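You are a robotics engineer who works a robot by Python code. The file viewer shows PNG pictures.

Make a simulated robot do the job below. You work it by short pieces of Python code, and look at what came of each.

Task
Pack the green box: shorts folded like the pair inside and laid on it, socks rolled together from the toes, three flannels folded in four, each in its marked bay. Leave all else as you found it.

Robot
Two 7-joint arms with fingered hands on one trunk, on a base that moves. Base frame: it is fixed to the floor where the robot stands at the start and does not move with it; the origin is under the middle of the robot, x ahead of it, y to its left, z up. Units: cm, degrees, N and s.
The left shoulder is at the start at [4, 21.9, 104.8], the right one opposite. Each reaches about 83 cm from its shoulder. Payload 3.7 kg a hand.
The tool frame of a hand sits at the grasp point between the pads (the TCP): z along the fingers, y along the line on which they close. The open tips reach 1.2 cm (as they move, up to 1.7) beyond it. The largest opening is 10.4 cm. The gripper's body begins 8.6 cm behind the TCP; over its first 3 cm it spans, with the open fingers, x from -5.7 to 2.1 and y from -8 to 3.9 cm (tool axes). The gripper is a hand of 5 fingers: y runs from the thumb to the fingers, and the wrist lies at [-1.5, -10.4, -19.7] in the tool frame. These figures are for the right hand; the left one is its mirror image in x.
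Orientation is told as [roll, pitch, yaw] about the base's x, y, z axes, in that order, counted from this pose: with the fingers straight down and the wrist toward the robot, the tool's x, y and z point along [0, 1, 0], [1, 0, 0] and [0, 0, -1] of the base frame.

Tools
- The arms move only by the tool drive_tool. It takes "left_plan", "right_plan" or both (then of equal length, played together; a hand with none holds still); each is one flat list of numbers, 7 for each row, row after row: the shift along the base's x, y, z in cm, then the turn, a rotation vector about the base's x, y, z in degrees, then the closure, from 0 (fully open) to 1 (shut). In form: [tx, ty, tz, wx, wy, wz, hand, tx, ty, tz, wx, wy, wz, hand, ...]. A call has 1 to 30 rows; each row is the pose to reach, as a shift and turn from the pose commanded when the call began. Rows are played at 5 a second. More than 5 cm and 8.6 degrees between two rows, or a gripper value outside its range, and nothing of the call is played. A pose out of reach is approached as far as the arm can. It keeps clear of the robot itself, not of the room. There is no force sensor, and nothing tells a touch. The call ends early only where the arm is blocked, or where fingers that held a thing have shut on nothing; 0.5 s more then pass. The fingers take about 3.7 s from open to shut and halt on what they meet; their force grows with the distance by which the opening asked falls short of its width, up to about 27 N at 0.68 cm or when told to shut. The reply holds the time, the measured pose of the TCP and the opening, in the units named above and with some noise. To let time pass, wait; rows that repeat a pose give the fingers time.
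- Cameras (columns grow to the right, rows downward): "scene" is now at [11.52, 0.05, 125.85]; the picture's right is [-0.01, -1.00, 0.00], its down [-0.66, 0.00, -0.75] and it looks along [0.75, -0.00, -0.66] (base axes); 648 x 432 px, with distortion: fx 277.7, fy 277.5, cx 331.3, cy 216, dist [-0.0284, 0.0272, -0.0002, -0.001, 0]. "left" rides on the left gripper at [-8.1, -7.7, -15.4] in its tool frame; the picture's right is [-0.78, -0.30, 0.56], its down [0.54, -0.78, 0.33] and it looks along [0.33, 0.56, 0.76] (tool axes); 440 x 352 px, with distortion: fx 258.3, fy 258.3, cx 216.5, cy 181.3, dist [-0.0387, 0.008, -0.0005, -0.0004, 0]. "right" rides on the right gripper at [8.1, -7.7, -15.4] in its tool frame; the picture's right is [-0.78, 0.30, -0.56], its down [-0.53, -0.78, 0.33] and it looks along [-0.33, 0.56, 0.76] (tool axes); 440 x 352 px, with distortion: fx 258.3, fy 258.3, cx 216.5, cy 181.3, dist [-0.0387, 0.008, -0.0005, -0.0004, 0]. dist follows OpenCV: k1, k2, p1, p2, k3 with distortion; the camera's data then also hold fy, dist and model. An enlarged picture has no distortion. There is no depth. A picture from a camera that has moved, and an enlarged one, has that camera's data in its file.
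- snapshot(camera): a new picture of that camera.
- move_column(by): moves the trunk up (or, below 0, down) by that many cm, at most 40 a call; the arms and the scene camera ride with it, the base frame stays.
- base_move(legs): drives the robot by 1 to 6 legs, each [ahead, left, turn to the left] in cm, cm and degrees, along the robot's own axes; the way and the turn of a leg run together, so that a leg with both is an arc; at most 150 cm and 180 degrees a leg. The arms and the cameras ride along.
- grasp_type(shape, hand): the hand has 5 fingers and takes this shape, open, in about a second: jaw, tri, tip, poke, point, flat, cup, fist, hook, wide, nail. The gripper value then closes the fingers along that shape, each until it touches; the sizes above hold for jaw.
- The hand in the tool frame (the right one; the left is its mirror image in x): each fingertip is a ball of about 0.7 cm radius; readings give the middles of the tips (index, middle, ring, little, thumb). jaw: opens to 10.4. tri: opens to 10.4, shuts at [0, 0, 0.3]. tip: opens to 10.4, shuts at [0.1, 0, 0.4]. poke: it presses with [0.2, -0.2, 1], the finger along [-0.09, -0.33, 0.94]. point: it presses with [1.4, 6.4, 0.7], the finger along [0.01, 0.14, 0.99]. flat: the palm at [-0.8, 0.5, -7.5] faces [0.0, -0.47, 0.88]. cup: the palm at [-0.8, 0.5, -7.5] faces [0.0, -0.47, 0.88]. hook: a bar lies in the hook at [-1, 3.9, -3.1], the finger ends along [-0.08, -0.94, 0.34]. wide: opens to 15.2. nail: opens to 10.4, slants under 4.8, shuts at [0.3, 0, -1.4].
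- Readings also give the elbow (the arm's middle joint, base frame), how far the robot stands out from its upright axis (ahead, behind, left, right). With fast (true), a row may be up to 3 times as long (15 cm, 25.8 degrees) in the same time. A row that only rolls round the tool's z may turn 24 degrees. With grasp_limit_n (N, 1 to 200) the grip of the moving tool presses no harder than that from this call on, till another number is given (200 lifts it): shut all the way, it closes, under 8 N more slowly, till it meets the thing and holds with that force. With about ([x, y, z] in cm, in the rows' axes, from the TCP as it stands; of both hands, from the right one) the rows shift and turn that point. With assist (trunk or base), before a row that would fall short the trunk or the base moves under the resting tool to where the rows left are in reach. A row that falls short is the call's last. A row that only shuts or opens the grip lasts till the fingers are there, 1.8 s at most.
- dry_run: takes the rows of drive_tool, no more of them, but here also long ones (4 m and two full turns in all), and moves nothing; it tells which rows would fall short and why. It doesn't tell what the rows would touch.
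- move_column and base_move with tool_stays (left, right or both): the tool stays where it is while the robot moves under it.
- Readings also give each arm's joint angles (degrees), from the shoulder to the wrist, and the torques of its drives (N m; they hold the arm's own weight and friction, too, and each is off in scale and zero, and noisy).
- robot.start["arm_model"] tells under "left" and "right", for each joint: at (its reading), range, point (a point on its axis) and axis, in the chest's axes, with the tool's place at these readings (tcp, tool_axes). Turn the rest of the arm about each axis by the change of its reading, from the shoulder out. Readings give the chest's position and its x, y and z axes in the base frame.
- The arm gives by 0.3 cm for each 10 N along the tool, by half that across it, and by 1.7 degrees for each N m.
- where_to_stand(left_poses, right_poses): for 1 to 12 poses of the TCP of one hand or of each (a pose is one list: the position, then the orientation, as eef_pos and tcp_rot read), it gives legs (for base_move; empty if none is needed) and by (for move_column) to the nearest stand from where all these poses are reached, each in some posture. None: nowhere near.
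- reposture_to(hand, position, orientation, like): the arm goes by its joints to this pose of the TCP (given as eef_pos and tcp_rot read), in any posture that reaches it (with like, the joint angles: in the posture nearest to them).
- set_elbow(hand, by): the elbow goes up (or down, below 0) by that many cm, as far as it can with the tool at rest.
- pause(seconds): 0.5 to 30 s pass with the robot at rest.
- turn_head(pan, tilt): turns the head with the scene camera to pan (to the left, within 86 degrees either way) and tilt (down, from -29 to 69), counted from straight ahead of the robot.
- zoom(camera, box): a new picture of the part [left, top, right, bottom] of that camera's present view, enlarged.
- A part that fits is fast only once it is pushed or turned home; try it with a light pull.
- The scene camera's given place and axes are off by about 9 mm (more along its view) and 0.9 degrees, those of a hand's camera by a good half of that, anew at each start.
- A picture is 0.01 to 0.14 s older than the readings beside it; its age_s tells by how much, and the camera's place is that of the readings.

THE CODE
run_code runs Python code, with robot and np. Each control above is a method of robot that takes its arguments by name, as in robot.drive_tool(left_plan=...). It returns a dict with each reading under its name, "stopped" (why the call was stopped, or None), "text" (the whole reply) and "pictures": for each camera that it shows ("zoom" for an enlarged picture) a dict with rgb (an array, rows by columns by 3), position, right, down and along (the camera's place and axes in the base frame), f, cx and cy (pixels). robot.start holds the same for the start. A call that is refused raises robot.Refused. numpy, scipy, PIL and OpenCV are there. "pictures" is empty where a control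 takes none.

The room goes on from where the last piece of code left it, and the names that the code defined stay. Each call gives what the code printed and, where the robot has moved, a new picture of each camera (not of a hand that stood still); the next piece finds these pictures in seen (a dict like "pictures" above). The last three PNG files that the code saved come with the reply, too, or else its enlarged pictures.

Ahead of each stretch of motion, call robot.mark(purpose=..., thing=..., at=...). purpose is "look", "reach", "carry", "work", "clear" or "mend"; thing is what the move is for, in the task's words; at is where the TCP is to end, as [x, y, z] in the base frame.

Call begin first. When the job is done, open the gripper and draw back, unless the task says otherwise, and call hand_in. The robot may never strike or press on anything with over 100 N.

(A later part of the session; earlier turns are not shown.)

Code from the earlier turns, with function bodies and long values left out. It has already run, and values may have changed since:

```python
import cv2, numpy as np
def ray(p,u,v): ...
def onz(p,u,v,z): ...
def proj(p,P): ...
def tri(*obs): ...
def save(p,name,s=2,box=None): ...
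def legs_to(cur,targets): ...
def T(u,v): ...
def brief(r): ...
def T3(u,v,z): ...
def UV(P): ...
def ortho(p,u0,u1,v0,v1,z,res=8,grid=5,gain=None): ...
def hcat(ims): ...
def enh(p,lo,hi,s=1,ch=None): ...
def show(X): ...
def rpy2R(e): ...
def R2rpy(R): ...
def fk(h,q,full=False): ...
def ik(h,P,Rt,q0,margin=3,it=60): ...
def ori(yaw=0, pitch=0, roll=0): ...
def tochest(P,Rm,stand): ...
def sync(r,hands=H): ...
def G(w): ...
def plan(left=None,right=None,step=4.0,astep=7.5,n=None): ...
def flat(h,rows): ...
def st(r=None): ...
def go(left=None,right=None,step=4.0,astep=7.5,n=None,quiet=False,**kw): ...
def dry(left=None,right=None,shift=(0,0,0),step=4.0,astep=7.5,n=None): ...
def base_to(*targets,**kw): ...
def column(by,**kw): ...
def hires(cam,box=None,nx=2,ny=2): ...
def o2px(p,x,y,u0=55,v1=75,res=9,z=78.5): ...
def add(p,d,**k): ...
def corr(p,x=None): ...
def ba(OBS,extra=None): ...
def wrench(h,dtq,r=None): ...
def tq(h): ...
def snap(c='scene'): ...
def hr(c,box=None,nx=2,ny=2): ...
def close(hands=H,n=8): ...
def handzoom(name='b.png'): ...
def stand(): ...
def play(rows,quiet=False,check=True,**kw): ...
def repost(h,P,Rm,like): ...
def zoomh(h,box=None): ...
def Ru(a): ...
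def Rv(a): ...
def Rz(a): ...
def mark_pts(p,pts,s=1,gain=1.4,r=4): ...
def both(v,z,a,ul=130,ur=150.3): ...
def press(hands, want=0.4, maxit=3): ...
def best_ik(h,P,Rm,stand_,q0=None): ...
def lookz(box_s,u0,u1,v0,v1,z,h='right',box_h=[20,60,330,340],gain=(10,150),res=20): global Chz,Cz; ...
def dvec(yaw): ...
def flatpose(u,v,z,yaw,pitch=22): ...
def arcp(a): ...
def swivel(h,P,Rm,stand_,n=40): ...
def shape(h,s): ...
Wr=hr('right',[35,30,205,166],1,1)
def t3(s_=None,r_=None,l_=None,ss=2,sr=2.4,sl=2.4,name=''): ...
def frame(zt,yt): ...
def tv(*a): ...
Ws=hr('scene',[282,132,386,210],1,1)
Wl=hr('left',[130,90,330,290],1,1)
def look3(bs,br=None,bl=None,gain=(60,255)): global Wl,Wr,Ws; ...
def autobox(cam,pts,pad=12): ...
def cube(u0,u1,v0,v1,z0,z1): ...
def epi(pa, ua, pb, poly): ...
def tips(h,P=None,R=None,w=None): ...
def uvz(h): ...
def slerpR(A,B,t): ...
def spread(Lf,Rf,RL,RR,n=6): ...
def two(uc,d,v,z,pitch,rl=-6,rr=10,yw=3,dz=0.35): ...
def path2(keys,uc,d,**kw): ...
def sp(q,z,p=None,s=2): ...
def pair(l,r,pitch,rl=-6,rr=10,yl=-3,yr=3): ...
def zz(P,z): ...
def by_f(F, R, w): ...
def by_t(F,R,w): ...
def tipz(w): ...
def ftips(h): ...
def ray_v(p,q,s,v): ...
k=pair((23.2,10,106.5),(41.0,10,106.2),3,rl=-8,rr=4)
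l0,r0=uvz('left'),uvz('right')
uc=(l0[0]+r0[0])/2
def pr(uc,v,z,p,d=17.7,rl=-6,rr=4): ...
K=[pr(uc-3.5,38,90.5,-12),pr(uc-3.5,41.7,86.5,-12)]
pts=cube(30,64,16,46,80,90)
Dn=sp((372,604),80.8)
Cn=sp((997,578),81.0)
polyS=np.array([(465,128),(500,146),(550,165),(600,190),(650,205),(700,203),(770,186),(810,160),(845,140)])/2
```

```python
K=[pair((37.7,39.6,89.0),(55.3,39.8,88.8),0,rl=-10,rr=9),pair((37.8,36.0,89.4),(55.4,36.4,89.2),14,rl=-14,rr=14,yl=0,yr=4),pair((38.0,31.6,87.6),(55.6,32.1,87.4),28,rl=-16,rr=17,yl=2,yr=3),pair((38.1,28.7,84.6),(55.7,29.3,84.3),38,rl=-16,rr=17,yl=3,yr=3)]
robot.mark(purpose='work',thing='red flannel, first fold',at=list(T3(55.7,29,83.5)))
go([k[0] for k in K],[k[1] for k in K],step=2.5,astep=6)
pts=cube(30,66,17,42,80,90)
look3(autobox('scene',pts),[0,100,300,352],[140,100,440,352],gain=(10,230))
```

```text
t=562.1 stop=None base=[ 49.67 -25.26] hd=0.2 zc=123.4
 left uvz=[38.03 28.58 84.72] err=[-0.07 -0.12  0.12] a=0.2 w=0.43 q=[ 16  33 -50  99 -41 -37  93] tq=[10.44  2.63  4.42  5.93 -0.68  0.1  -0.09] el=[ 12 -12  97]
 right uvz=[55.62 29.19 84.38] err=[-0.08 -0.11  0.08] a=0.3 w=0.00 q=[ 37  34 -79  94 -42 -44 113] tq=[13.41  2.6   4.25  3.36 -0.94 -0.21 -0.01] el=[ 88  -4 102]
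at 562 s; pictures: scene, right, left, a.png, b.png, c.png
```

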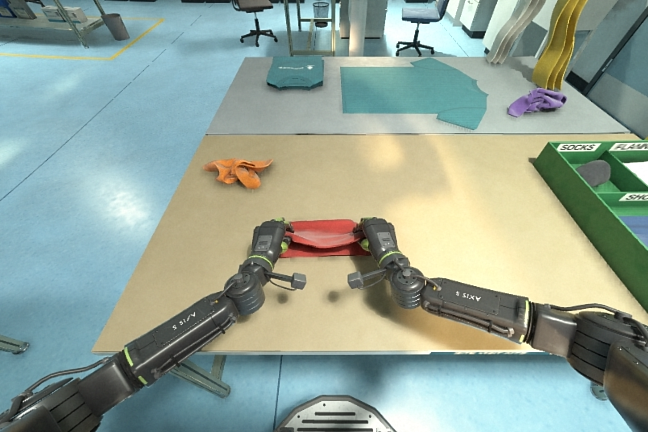

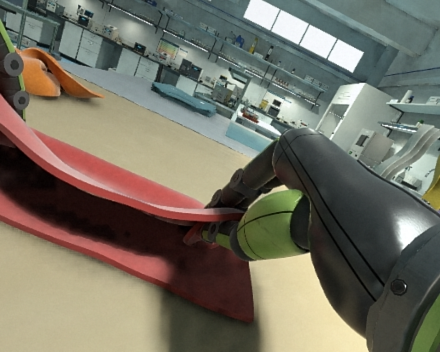

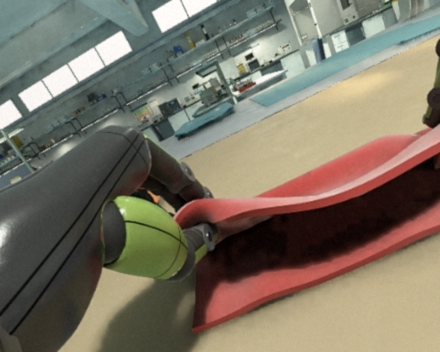

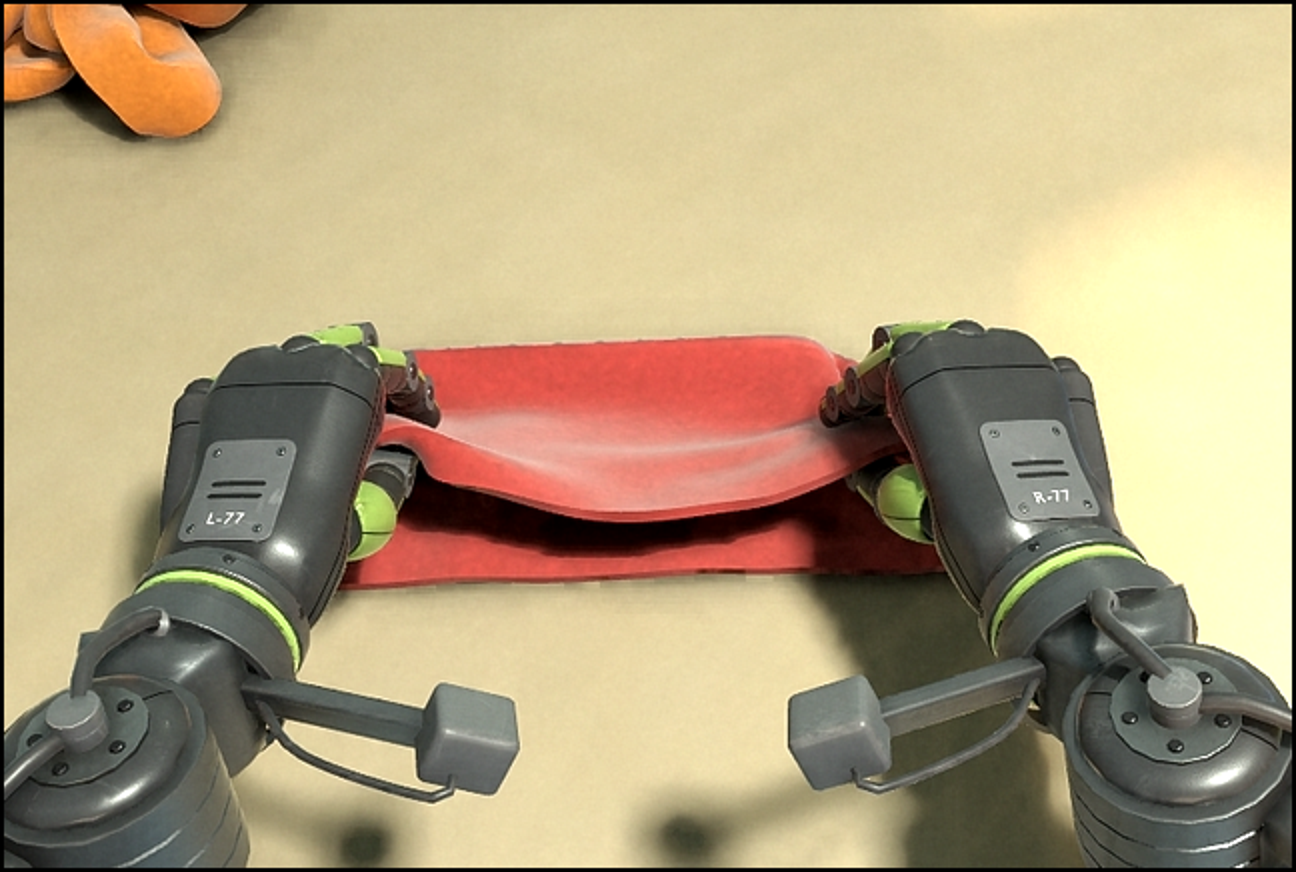

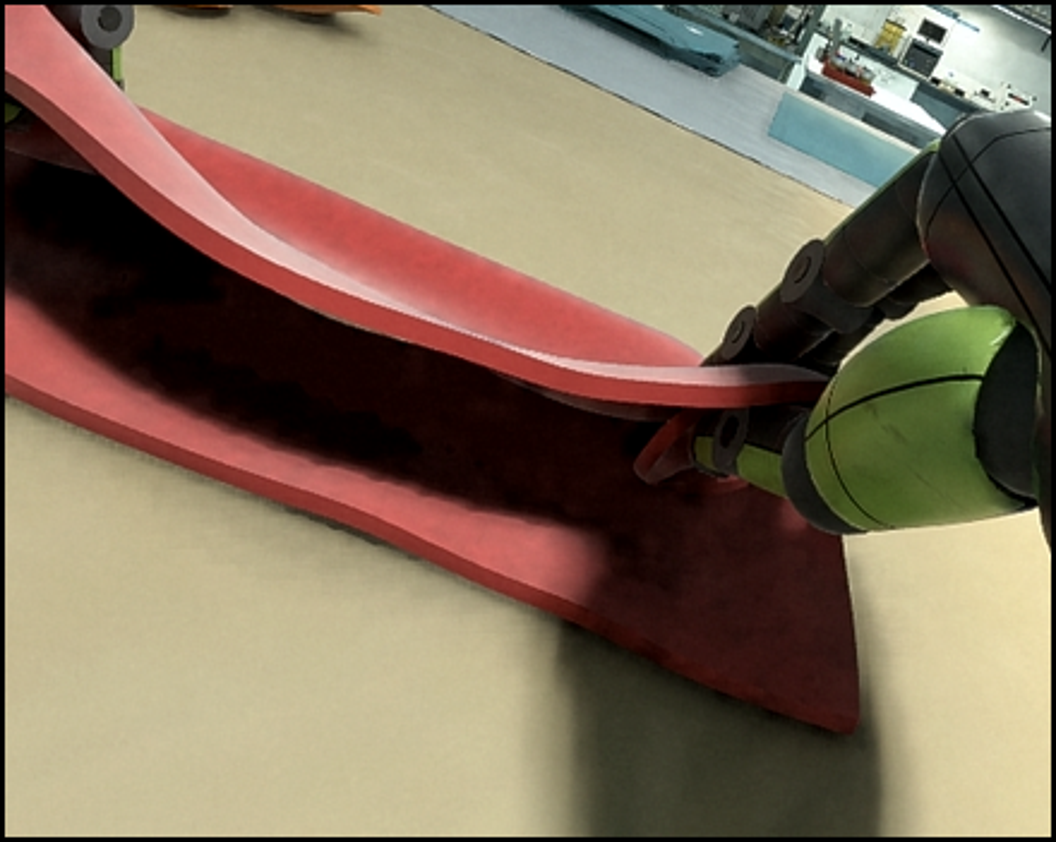

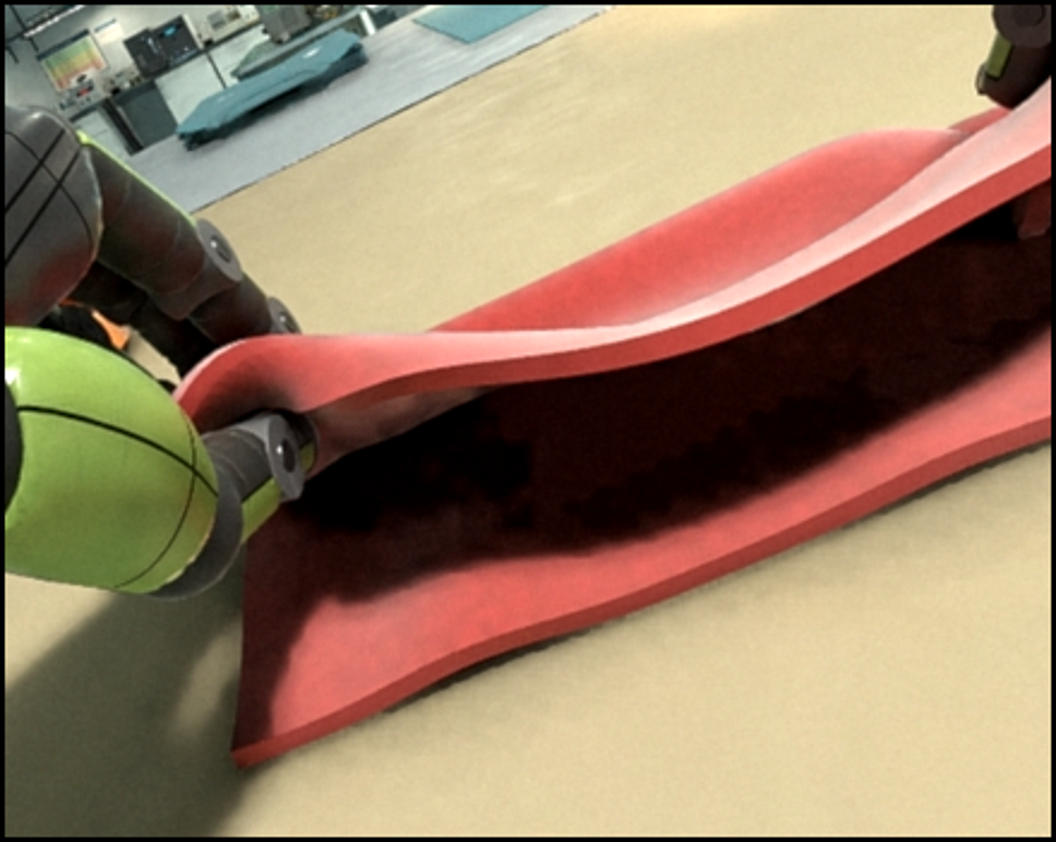

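```python
polyS=np.array([(385,445),(420,460),(440,482),(500,497),(560,513),(620,522),(700,514),(780,498),(850,475),(895,452)])/2
for q in [(350,400),(600,365),(900,240)]: epi(Wl,np.array(q)/2.4,Ws,polyS)
for q in [(300,295),(600,392),(780,395)]: epi(Wr,np.array(q)/2.4,Ws,polyS)
print('near',sp((345,585),80.8),sp((640,574),80.8),sp((940,568),80.8))
robot.mark(purpose='clear',thing='red flannel, first fold',at=list(T3(66,24,90)))
go(right=[(T3(55.7,29.4,85.6),None,G(2.8)),(T3(59,29.0,85.6),None,G(3.2)),(T3(63,27,86),ori(5,36,12),G(3.6))],n=[5,3,3])
look3(autobox('scene',pts),[0,100,300,352],[140,100,440,352],gain=(10,230))
```

```text
[40.15 24.86 87.12] 0.0
[44.09 24.18 86.33] 0.0
[48.44 23.64 86.7 ] 0.01
[47.7  24.22 85.7 ] 0.0
[52.78 25.05 85.95] 0.0
[55.67 25.41 87.21] 0.0
near [35.42 24.31] [47.31 24.86] [59.47 25.19]
t=565.3 stop=None base=[ 49.67 -25.26] hd=0.2 zc=123.4
 left uvz=[38.14 28.62 84.77] err=[ 0.04 -0.08  0.17] a=0.2 w=0.43 q=[ 16  33 -50  99 -41 -37  93] tq=[10.25  2.27  4.25  6.06 -0.74  0.15 -0.04] el=[ 12 -12  97]
 right uvz=[62.91 27.01 86.06] err=[-0.09  0.01  0.06] a=0.2 w=3.55 q=[ 37  47 -79 105 -37 -44 109] tq=[13.11  3.59  4.26  3.16 -0.93 -0.14 -0.07] el=[ 94  -7 105]
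at 565 s; pictures: scene, right, a.png, b.png, c.png
```

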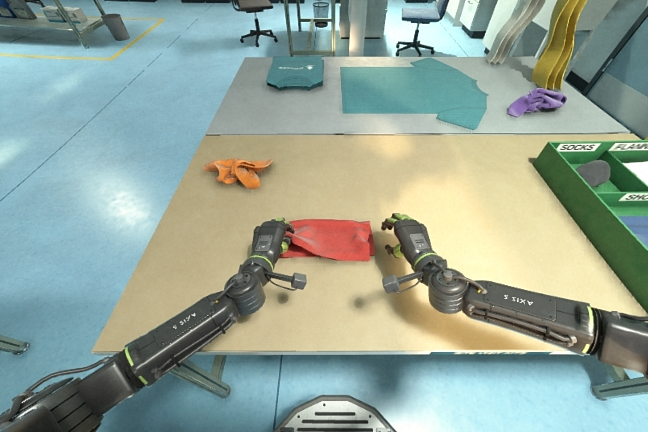

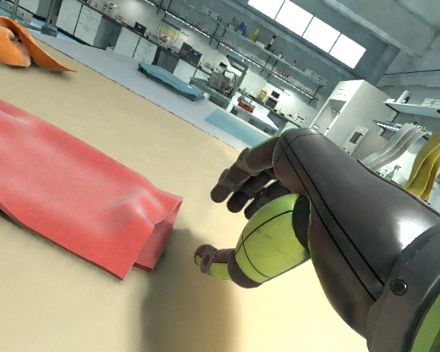

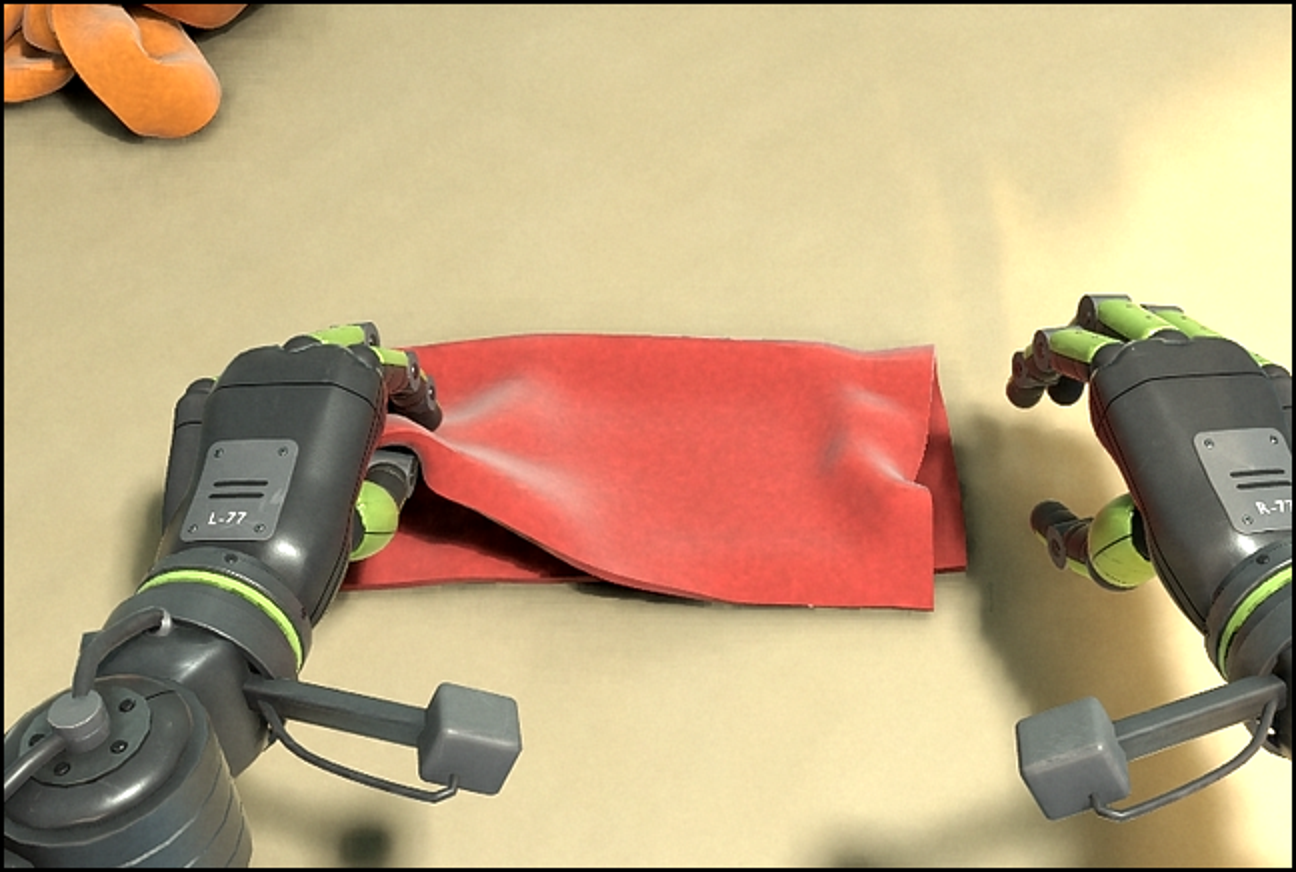

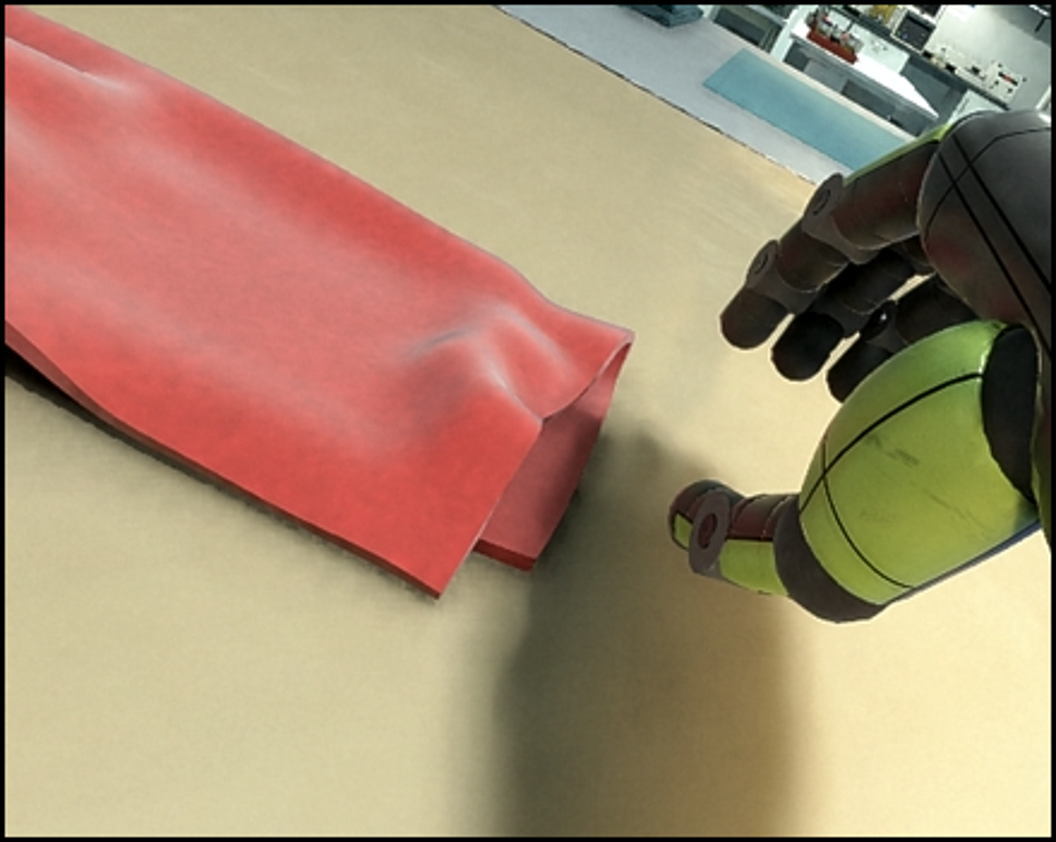

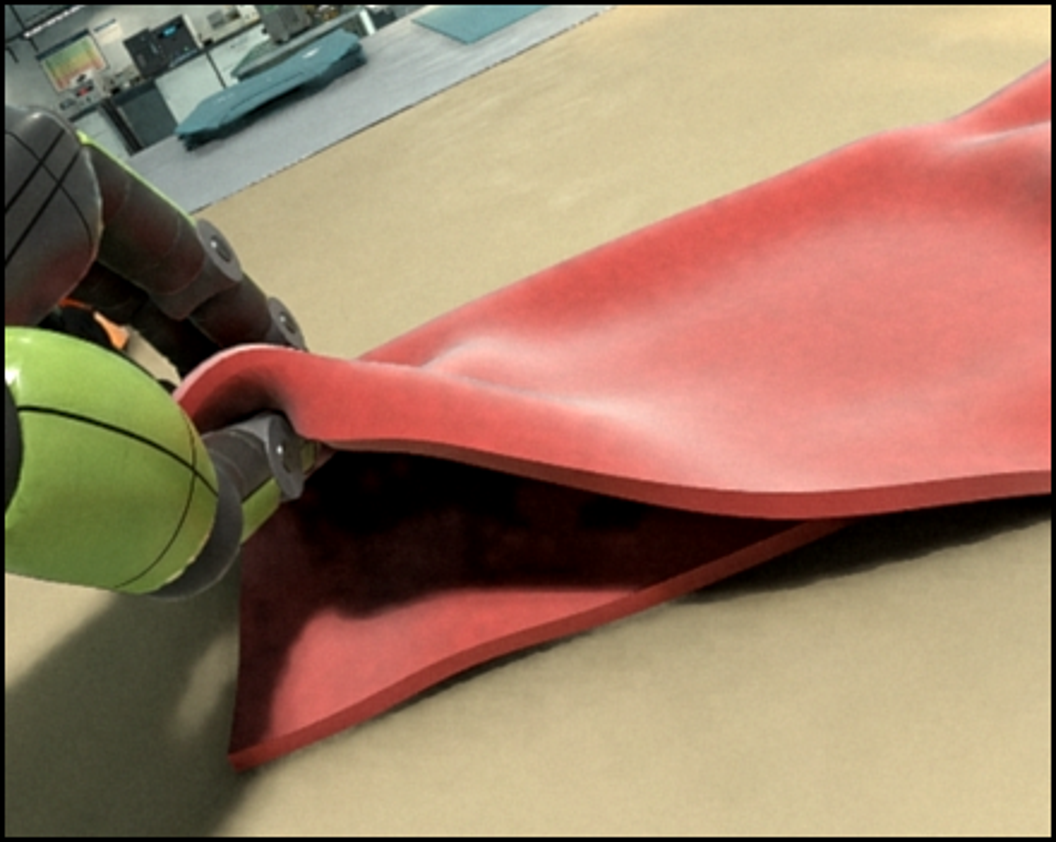

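```python
go(left=[(T3(38.4,29.4,83.6),ori(3,40,-10),None)],n=[3],quiet=True)
go(left=[(None,None,G(2.6))],n=[4],quiet=True)
go(left=[(T3(36.3,26,85.2),None,G(3.2)),(T3(30,23,92),ori(-10,30,-5),G(5))],right=[(T3(64,27,88),ori(15,30,8),G(5)),(T3(62,29,92),ori(45,15,0),G(7))],step=[1.5,3])
pts=cube(30,66,17,42,80,86)
look3(autobox('scene',pts),[0,100,300,352],[140,100,440,352],gain=(10,230))
ortho(Ws,32,64,20,42,81.2,res=30,gain=(10,230)).save('c.png')
```

```text
t=570.9 stop=None base=[ 49.67 -25.26] hd=0.2 zc=123.5
 left uvz=[29.9  22.9  92.11] err=[-0.1  -0.1   0.11] a=0.3 w=4.84 q=[ 21  61 -52 123 -10 -41  77] tq=[ 9.82  5.33  5.4   3.81 -0.79  0.36 -0.06] el=[  1 -14 108]
 right uvz=[61.92 28.95 92.13] err=[-0.08 -0.05  0.13] a=0.2 w=6.94 q=[  96   43 -128   98   30   -8   65] tq=[18.05 -0.44  5.39 -0.93 -0.28  0.29  0.03] el=[ 92   3 125]
at 571 s; pictures: scene, right, left, a.png, b.png, c.png
```

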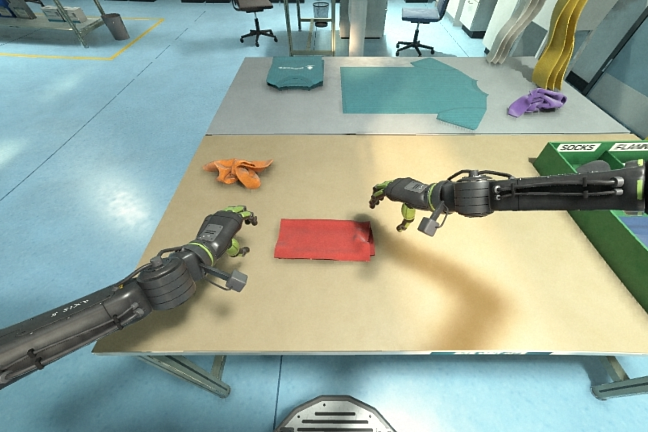

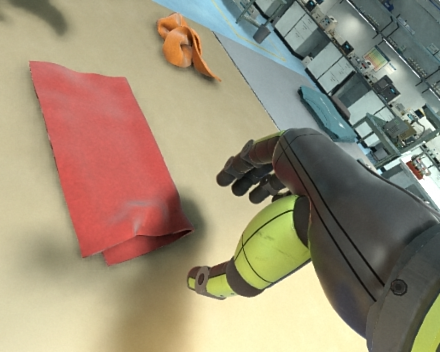

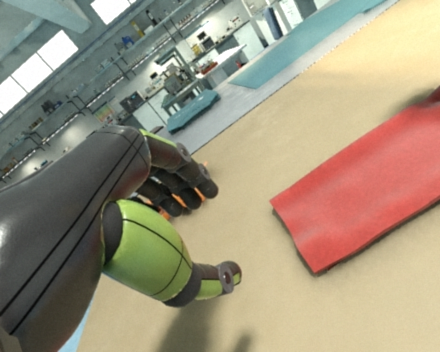

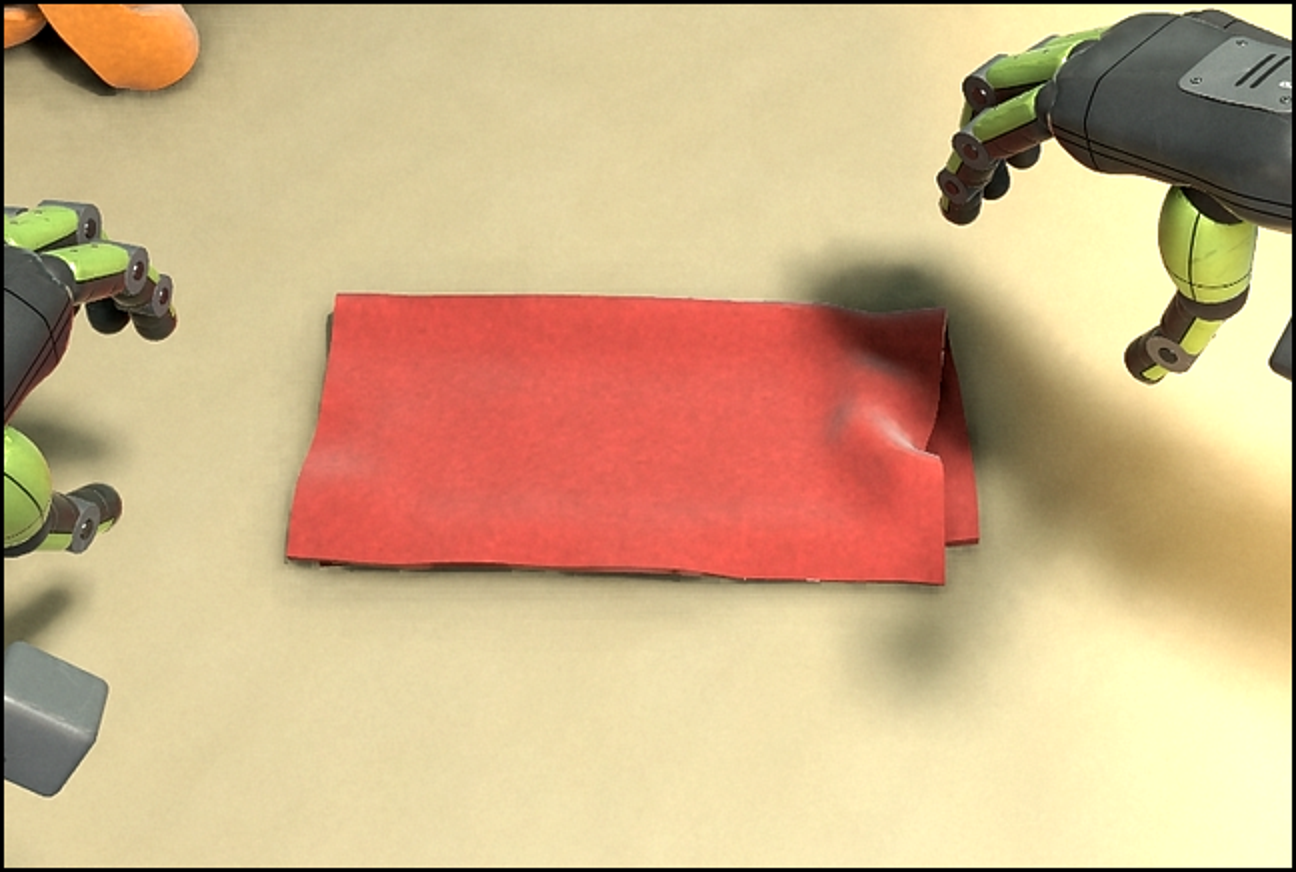

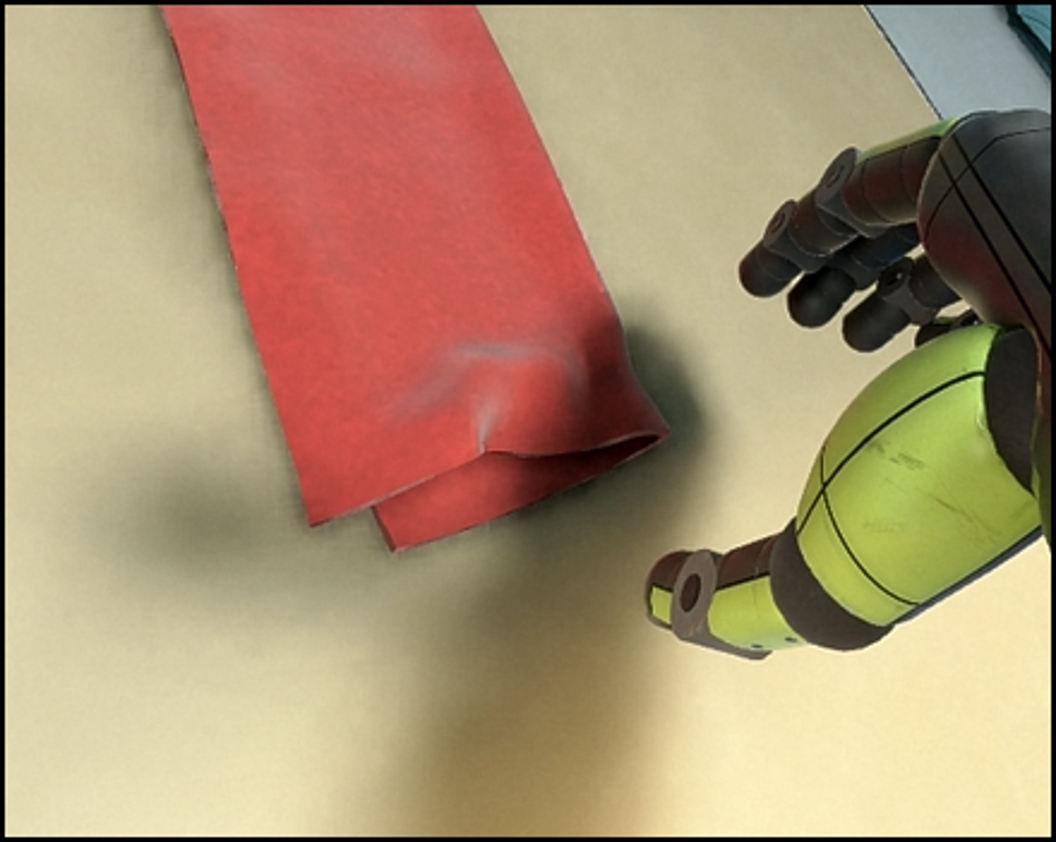

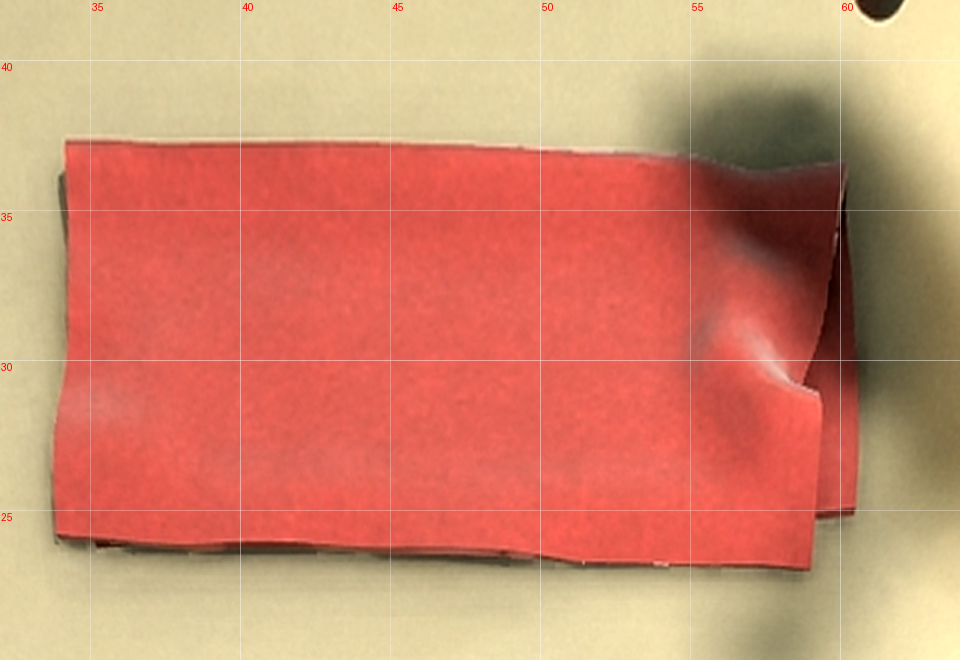

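```python
print('right cam',sp((311,525),80.8,Wr,2.4),sp((396,548),80.7,Wr,2.4),'scene',sp((944,582),80.9),sp((979,541),80.8))
Rp=ori(88.5,0,0)
robot.mark(purpose='reach',thing='red flannel, middle for the second fold',at=list(T3(47.6,29.6,82)))
go(left=[(T3(28,27,102),ori(-15,20,0),G(5)),None,None],right=[(T3(52,29.4,89),ori(75,4,0),G(7)),(T3(47.6,29.6,85),Rp,G(7)),(T3(47.6,29.6,81.75),Rp,None)],step=[4,3,1.5],astep=8)
press(['right'],0.38)
look3(autobox('scene',pts),[80,100,380,352],None,gain=(10,230))
```

```text
right cam [58.58 23.87] [59.95 25.9 ] scene [59.07 23.29] [60.59 25.19]
t=573.9 stop=None base=[ 49.67 -25.26] hd=0.2 zc=123.4
 left uvz=[ 27.99  26.94 102.08] err=[-0.01 -0.06  0.08] a=0.0 w=4.84 q=[ 51  64 -56 122  35 -53  49] tq=[11.71  3.76  6.68  2.36 -0.72  0.63 -0.03] el=[  0  -8 114]
 right uvz=[47.34 29.62 81.92] err=[-0.26  0.02  0.17] a=0.2 w=6.83 q=[  84    0 -138   46   -7   38   92] tq=[20.62 -0.3   2.5  -2.8   0.36 -0.1  -0.06] el=[ 71  10 119]
press {'right': (81.89, np.float64(0.35))}
at 574 s; pictures: scene, right, left, a.png, b.png
```

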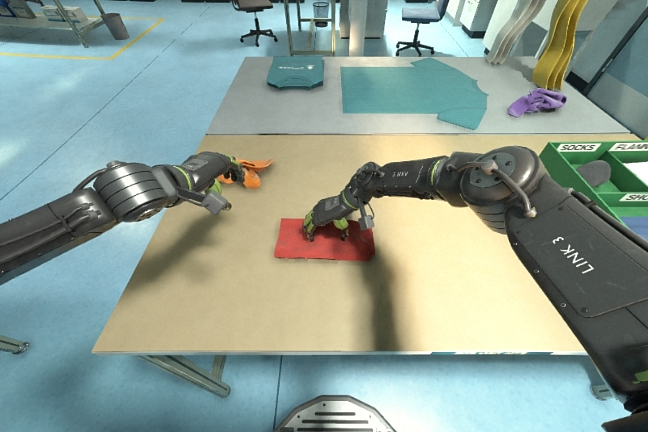

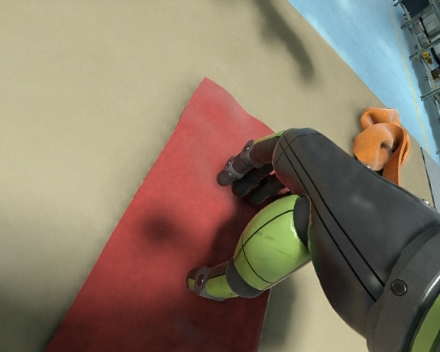

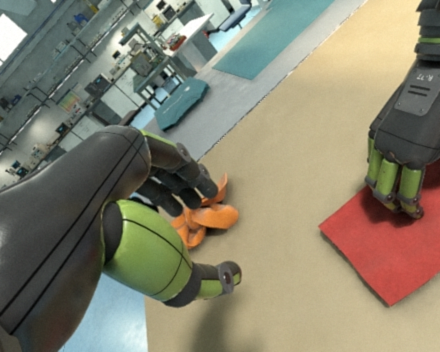

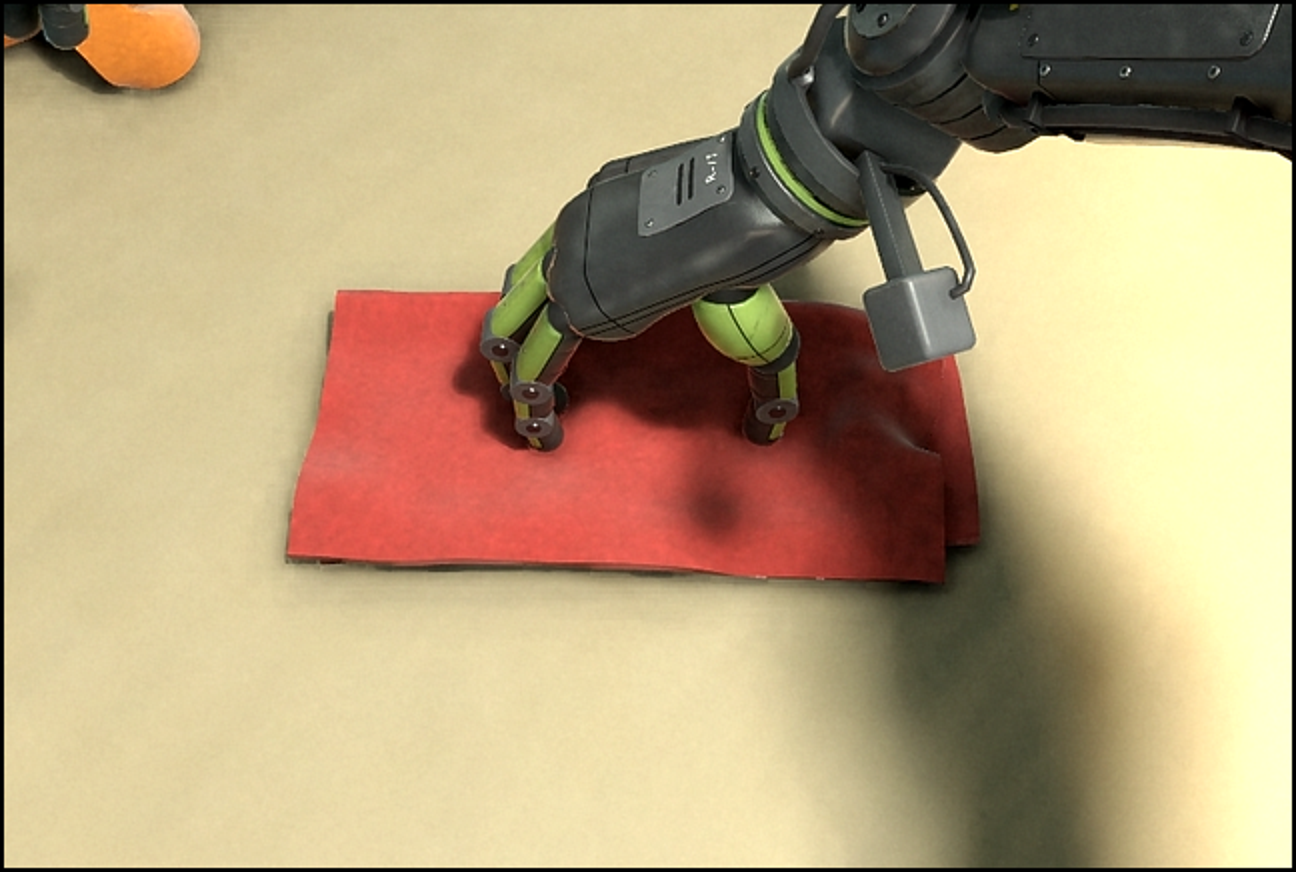

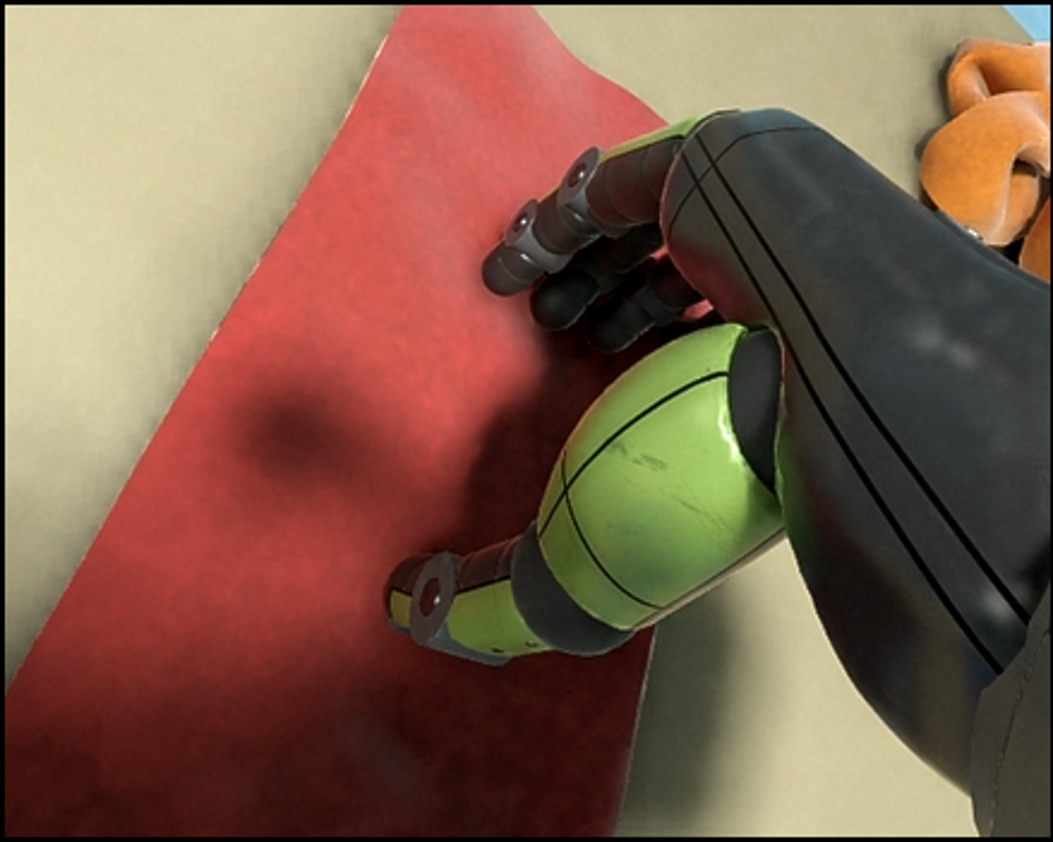

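```python
robot.mark(purpose='work',thing='red flannel, second fold',at=list(T3(47.6,29.6,82)))
ok=close(['right'],12);print(ok)
look3(autobox('scene',pts),[80,100,380,352],[260,90,440,290],gain=(10,230))
```

```text
t=579.6 stop=None base=[ 49.67 -25.26] hd=0.2 zc=123.4
 left uvz=[ 27.99  26.93 102.08] err=[-0.01 -0.07  0.08] a=0.0 w=4.84 q=[ 51  64 -56 122  35 -53  49] tq=[12.24  4.35  6.43  2.22 -0.7   0.68  0.02] el=[  0  -8 114]
 right uvz=[47.23 29.76 81.9 ] err=[-0.37  0.16  0.36] a=0.3 w=1.09 q=[  83    1 -135   46  -12   39   94] tq=[18.74  0.75  1.75 -2.31 -0.09  0.08  0.  ] el=[ 71  10 118]
True
at 580 s; pictures: scene, right, a.png, b.png, c.png
```

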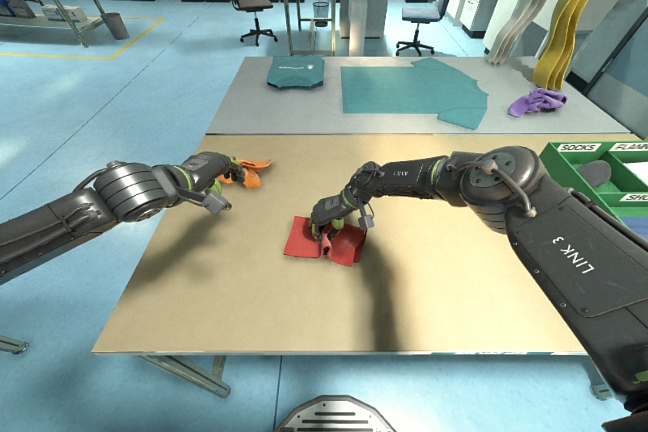

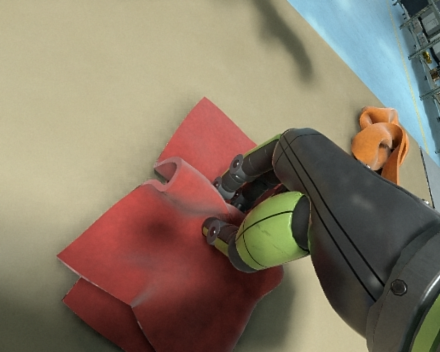

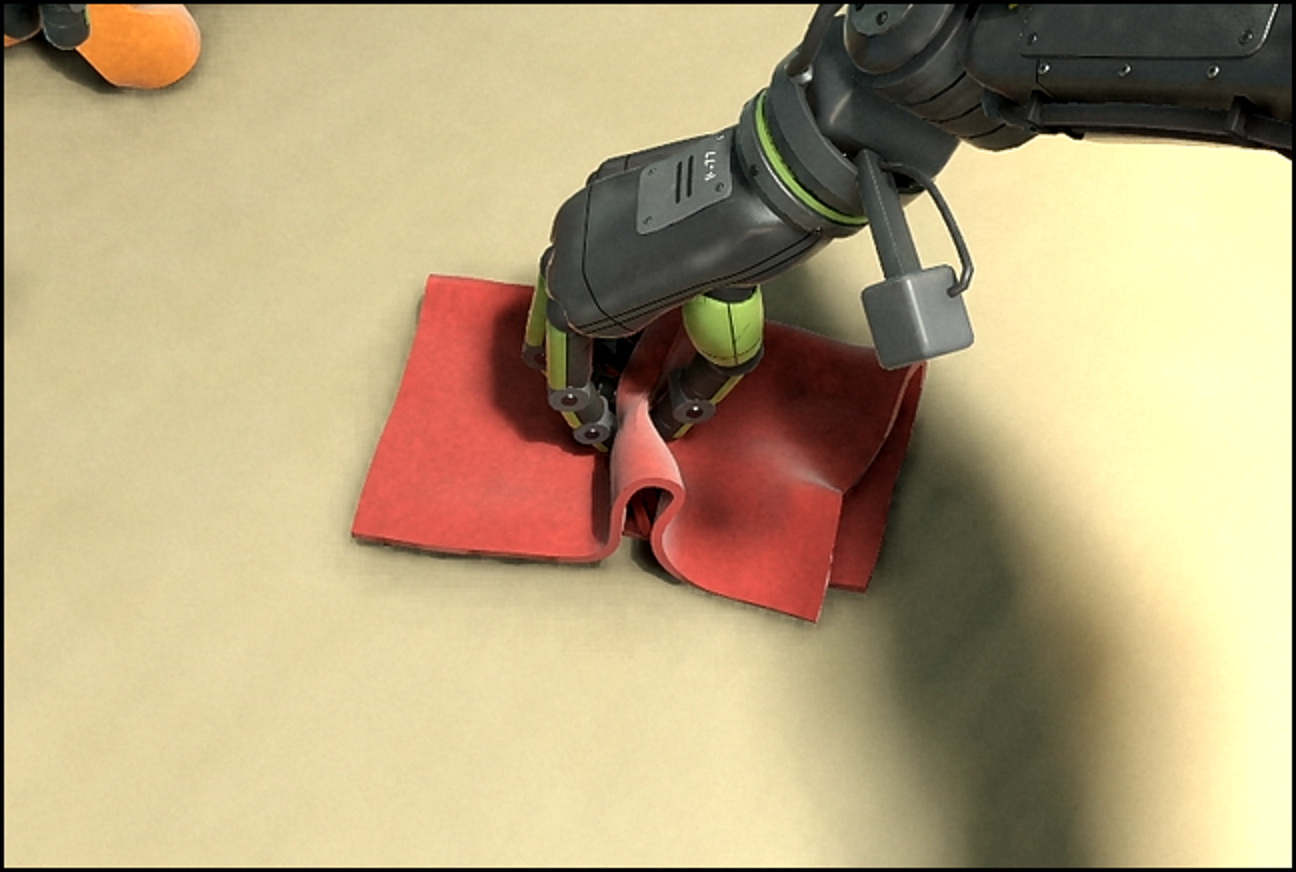

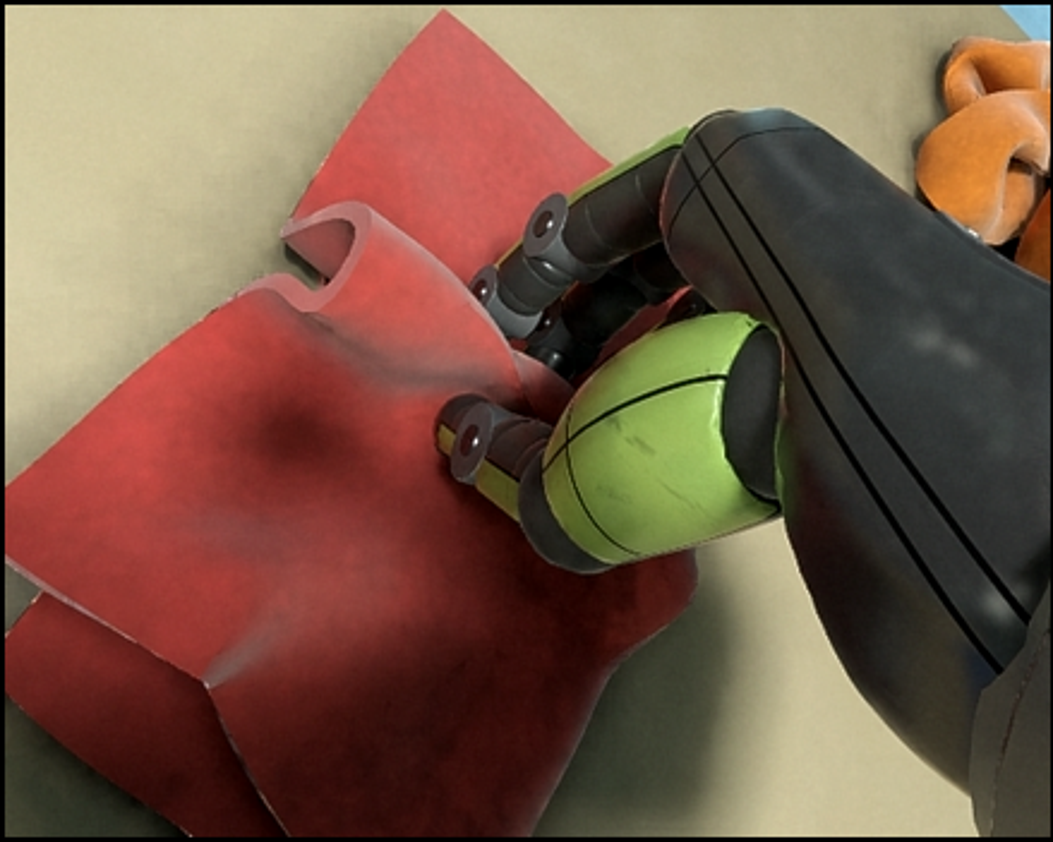

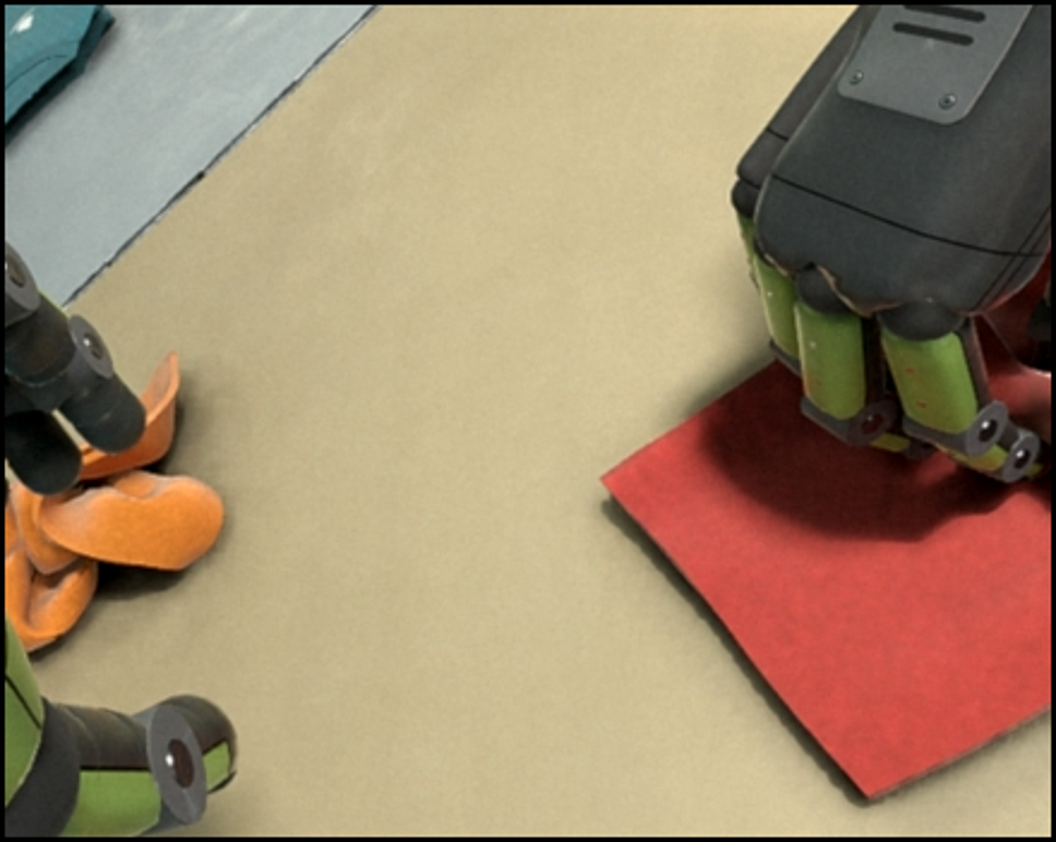

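```python
assert ok
robot.mark(purpose='work',thing='red flannel, second fold',at=list(T3(47.6,29.6,98)))
go(right=[(T3(47.6,29.6,86),None,None),(T3(47.6,29.6,98),None,None)],step=[1.5,2.5],grasp_limit_n=14)
pts=cube(36,60,20,40,82,102)
look3(autobox('scene',pts),[40,100,340,352],[240,40,440,280],gain=(10,230))
```

```text
t=583.0 stop=None base=[ 49.67 -25.26] hd=0.2 zc=123.3
 left uvz=[ 27.98  26.98 102.04] err=[-0.02 -0.02  0.04] a=0.0 w=4.84 q=[ 51  64 -56 122  35 -53  49] tq=[11.92  4.66  6.56  2.09 -0.72  0.69 -0.02] el=[  0  -8 114]
 right uvz=[47.47 29.52 98.07] err=[-0.13 -0.08  0.07] a=0.3 w=0.66 q=[ 100   12 -122   65  -31   45  117] tq=[22.7   1.24  4.89 -2.63  0.54 -0.38 -0.07] el=[ 77  10 128]
at 584 s; pictures: scene, right, a.png, b.png, c.png
```

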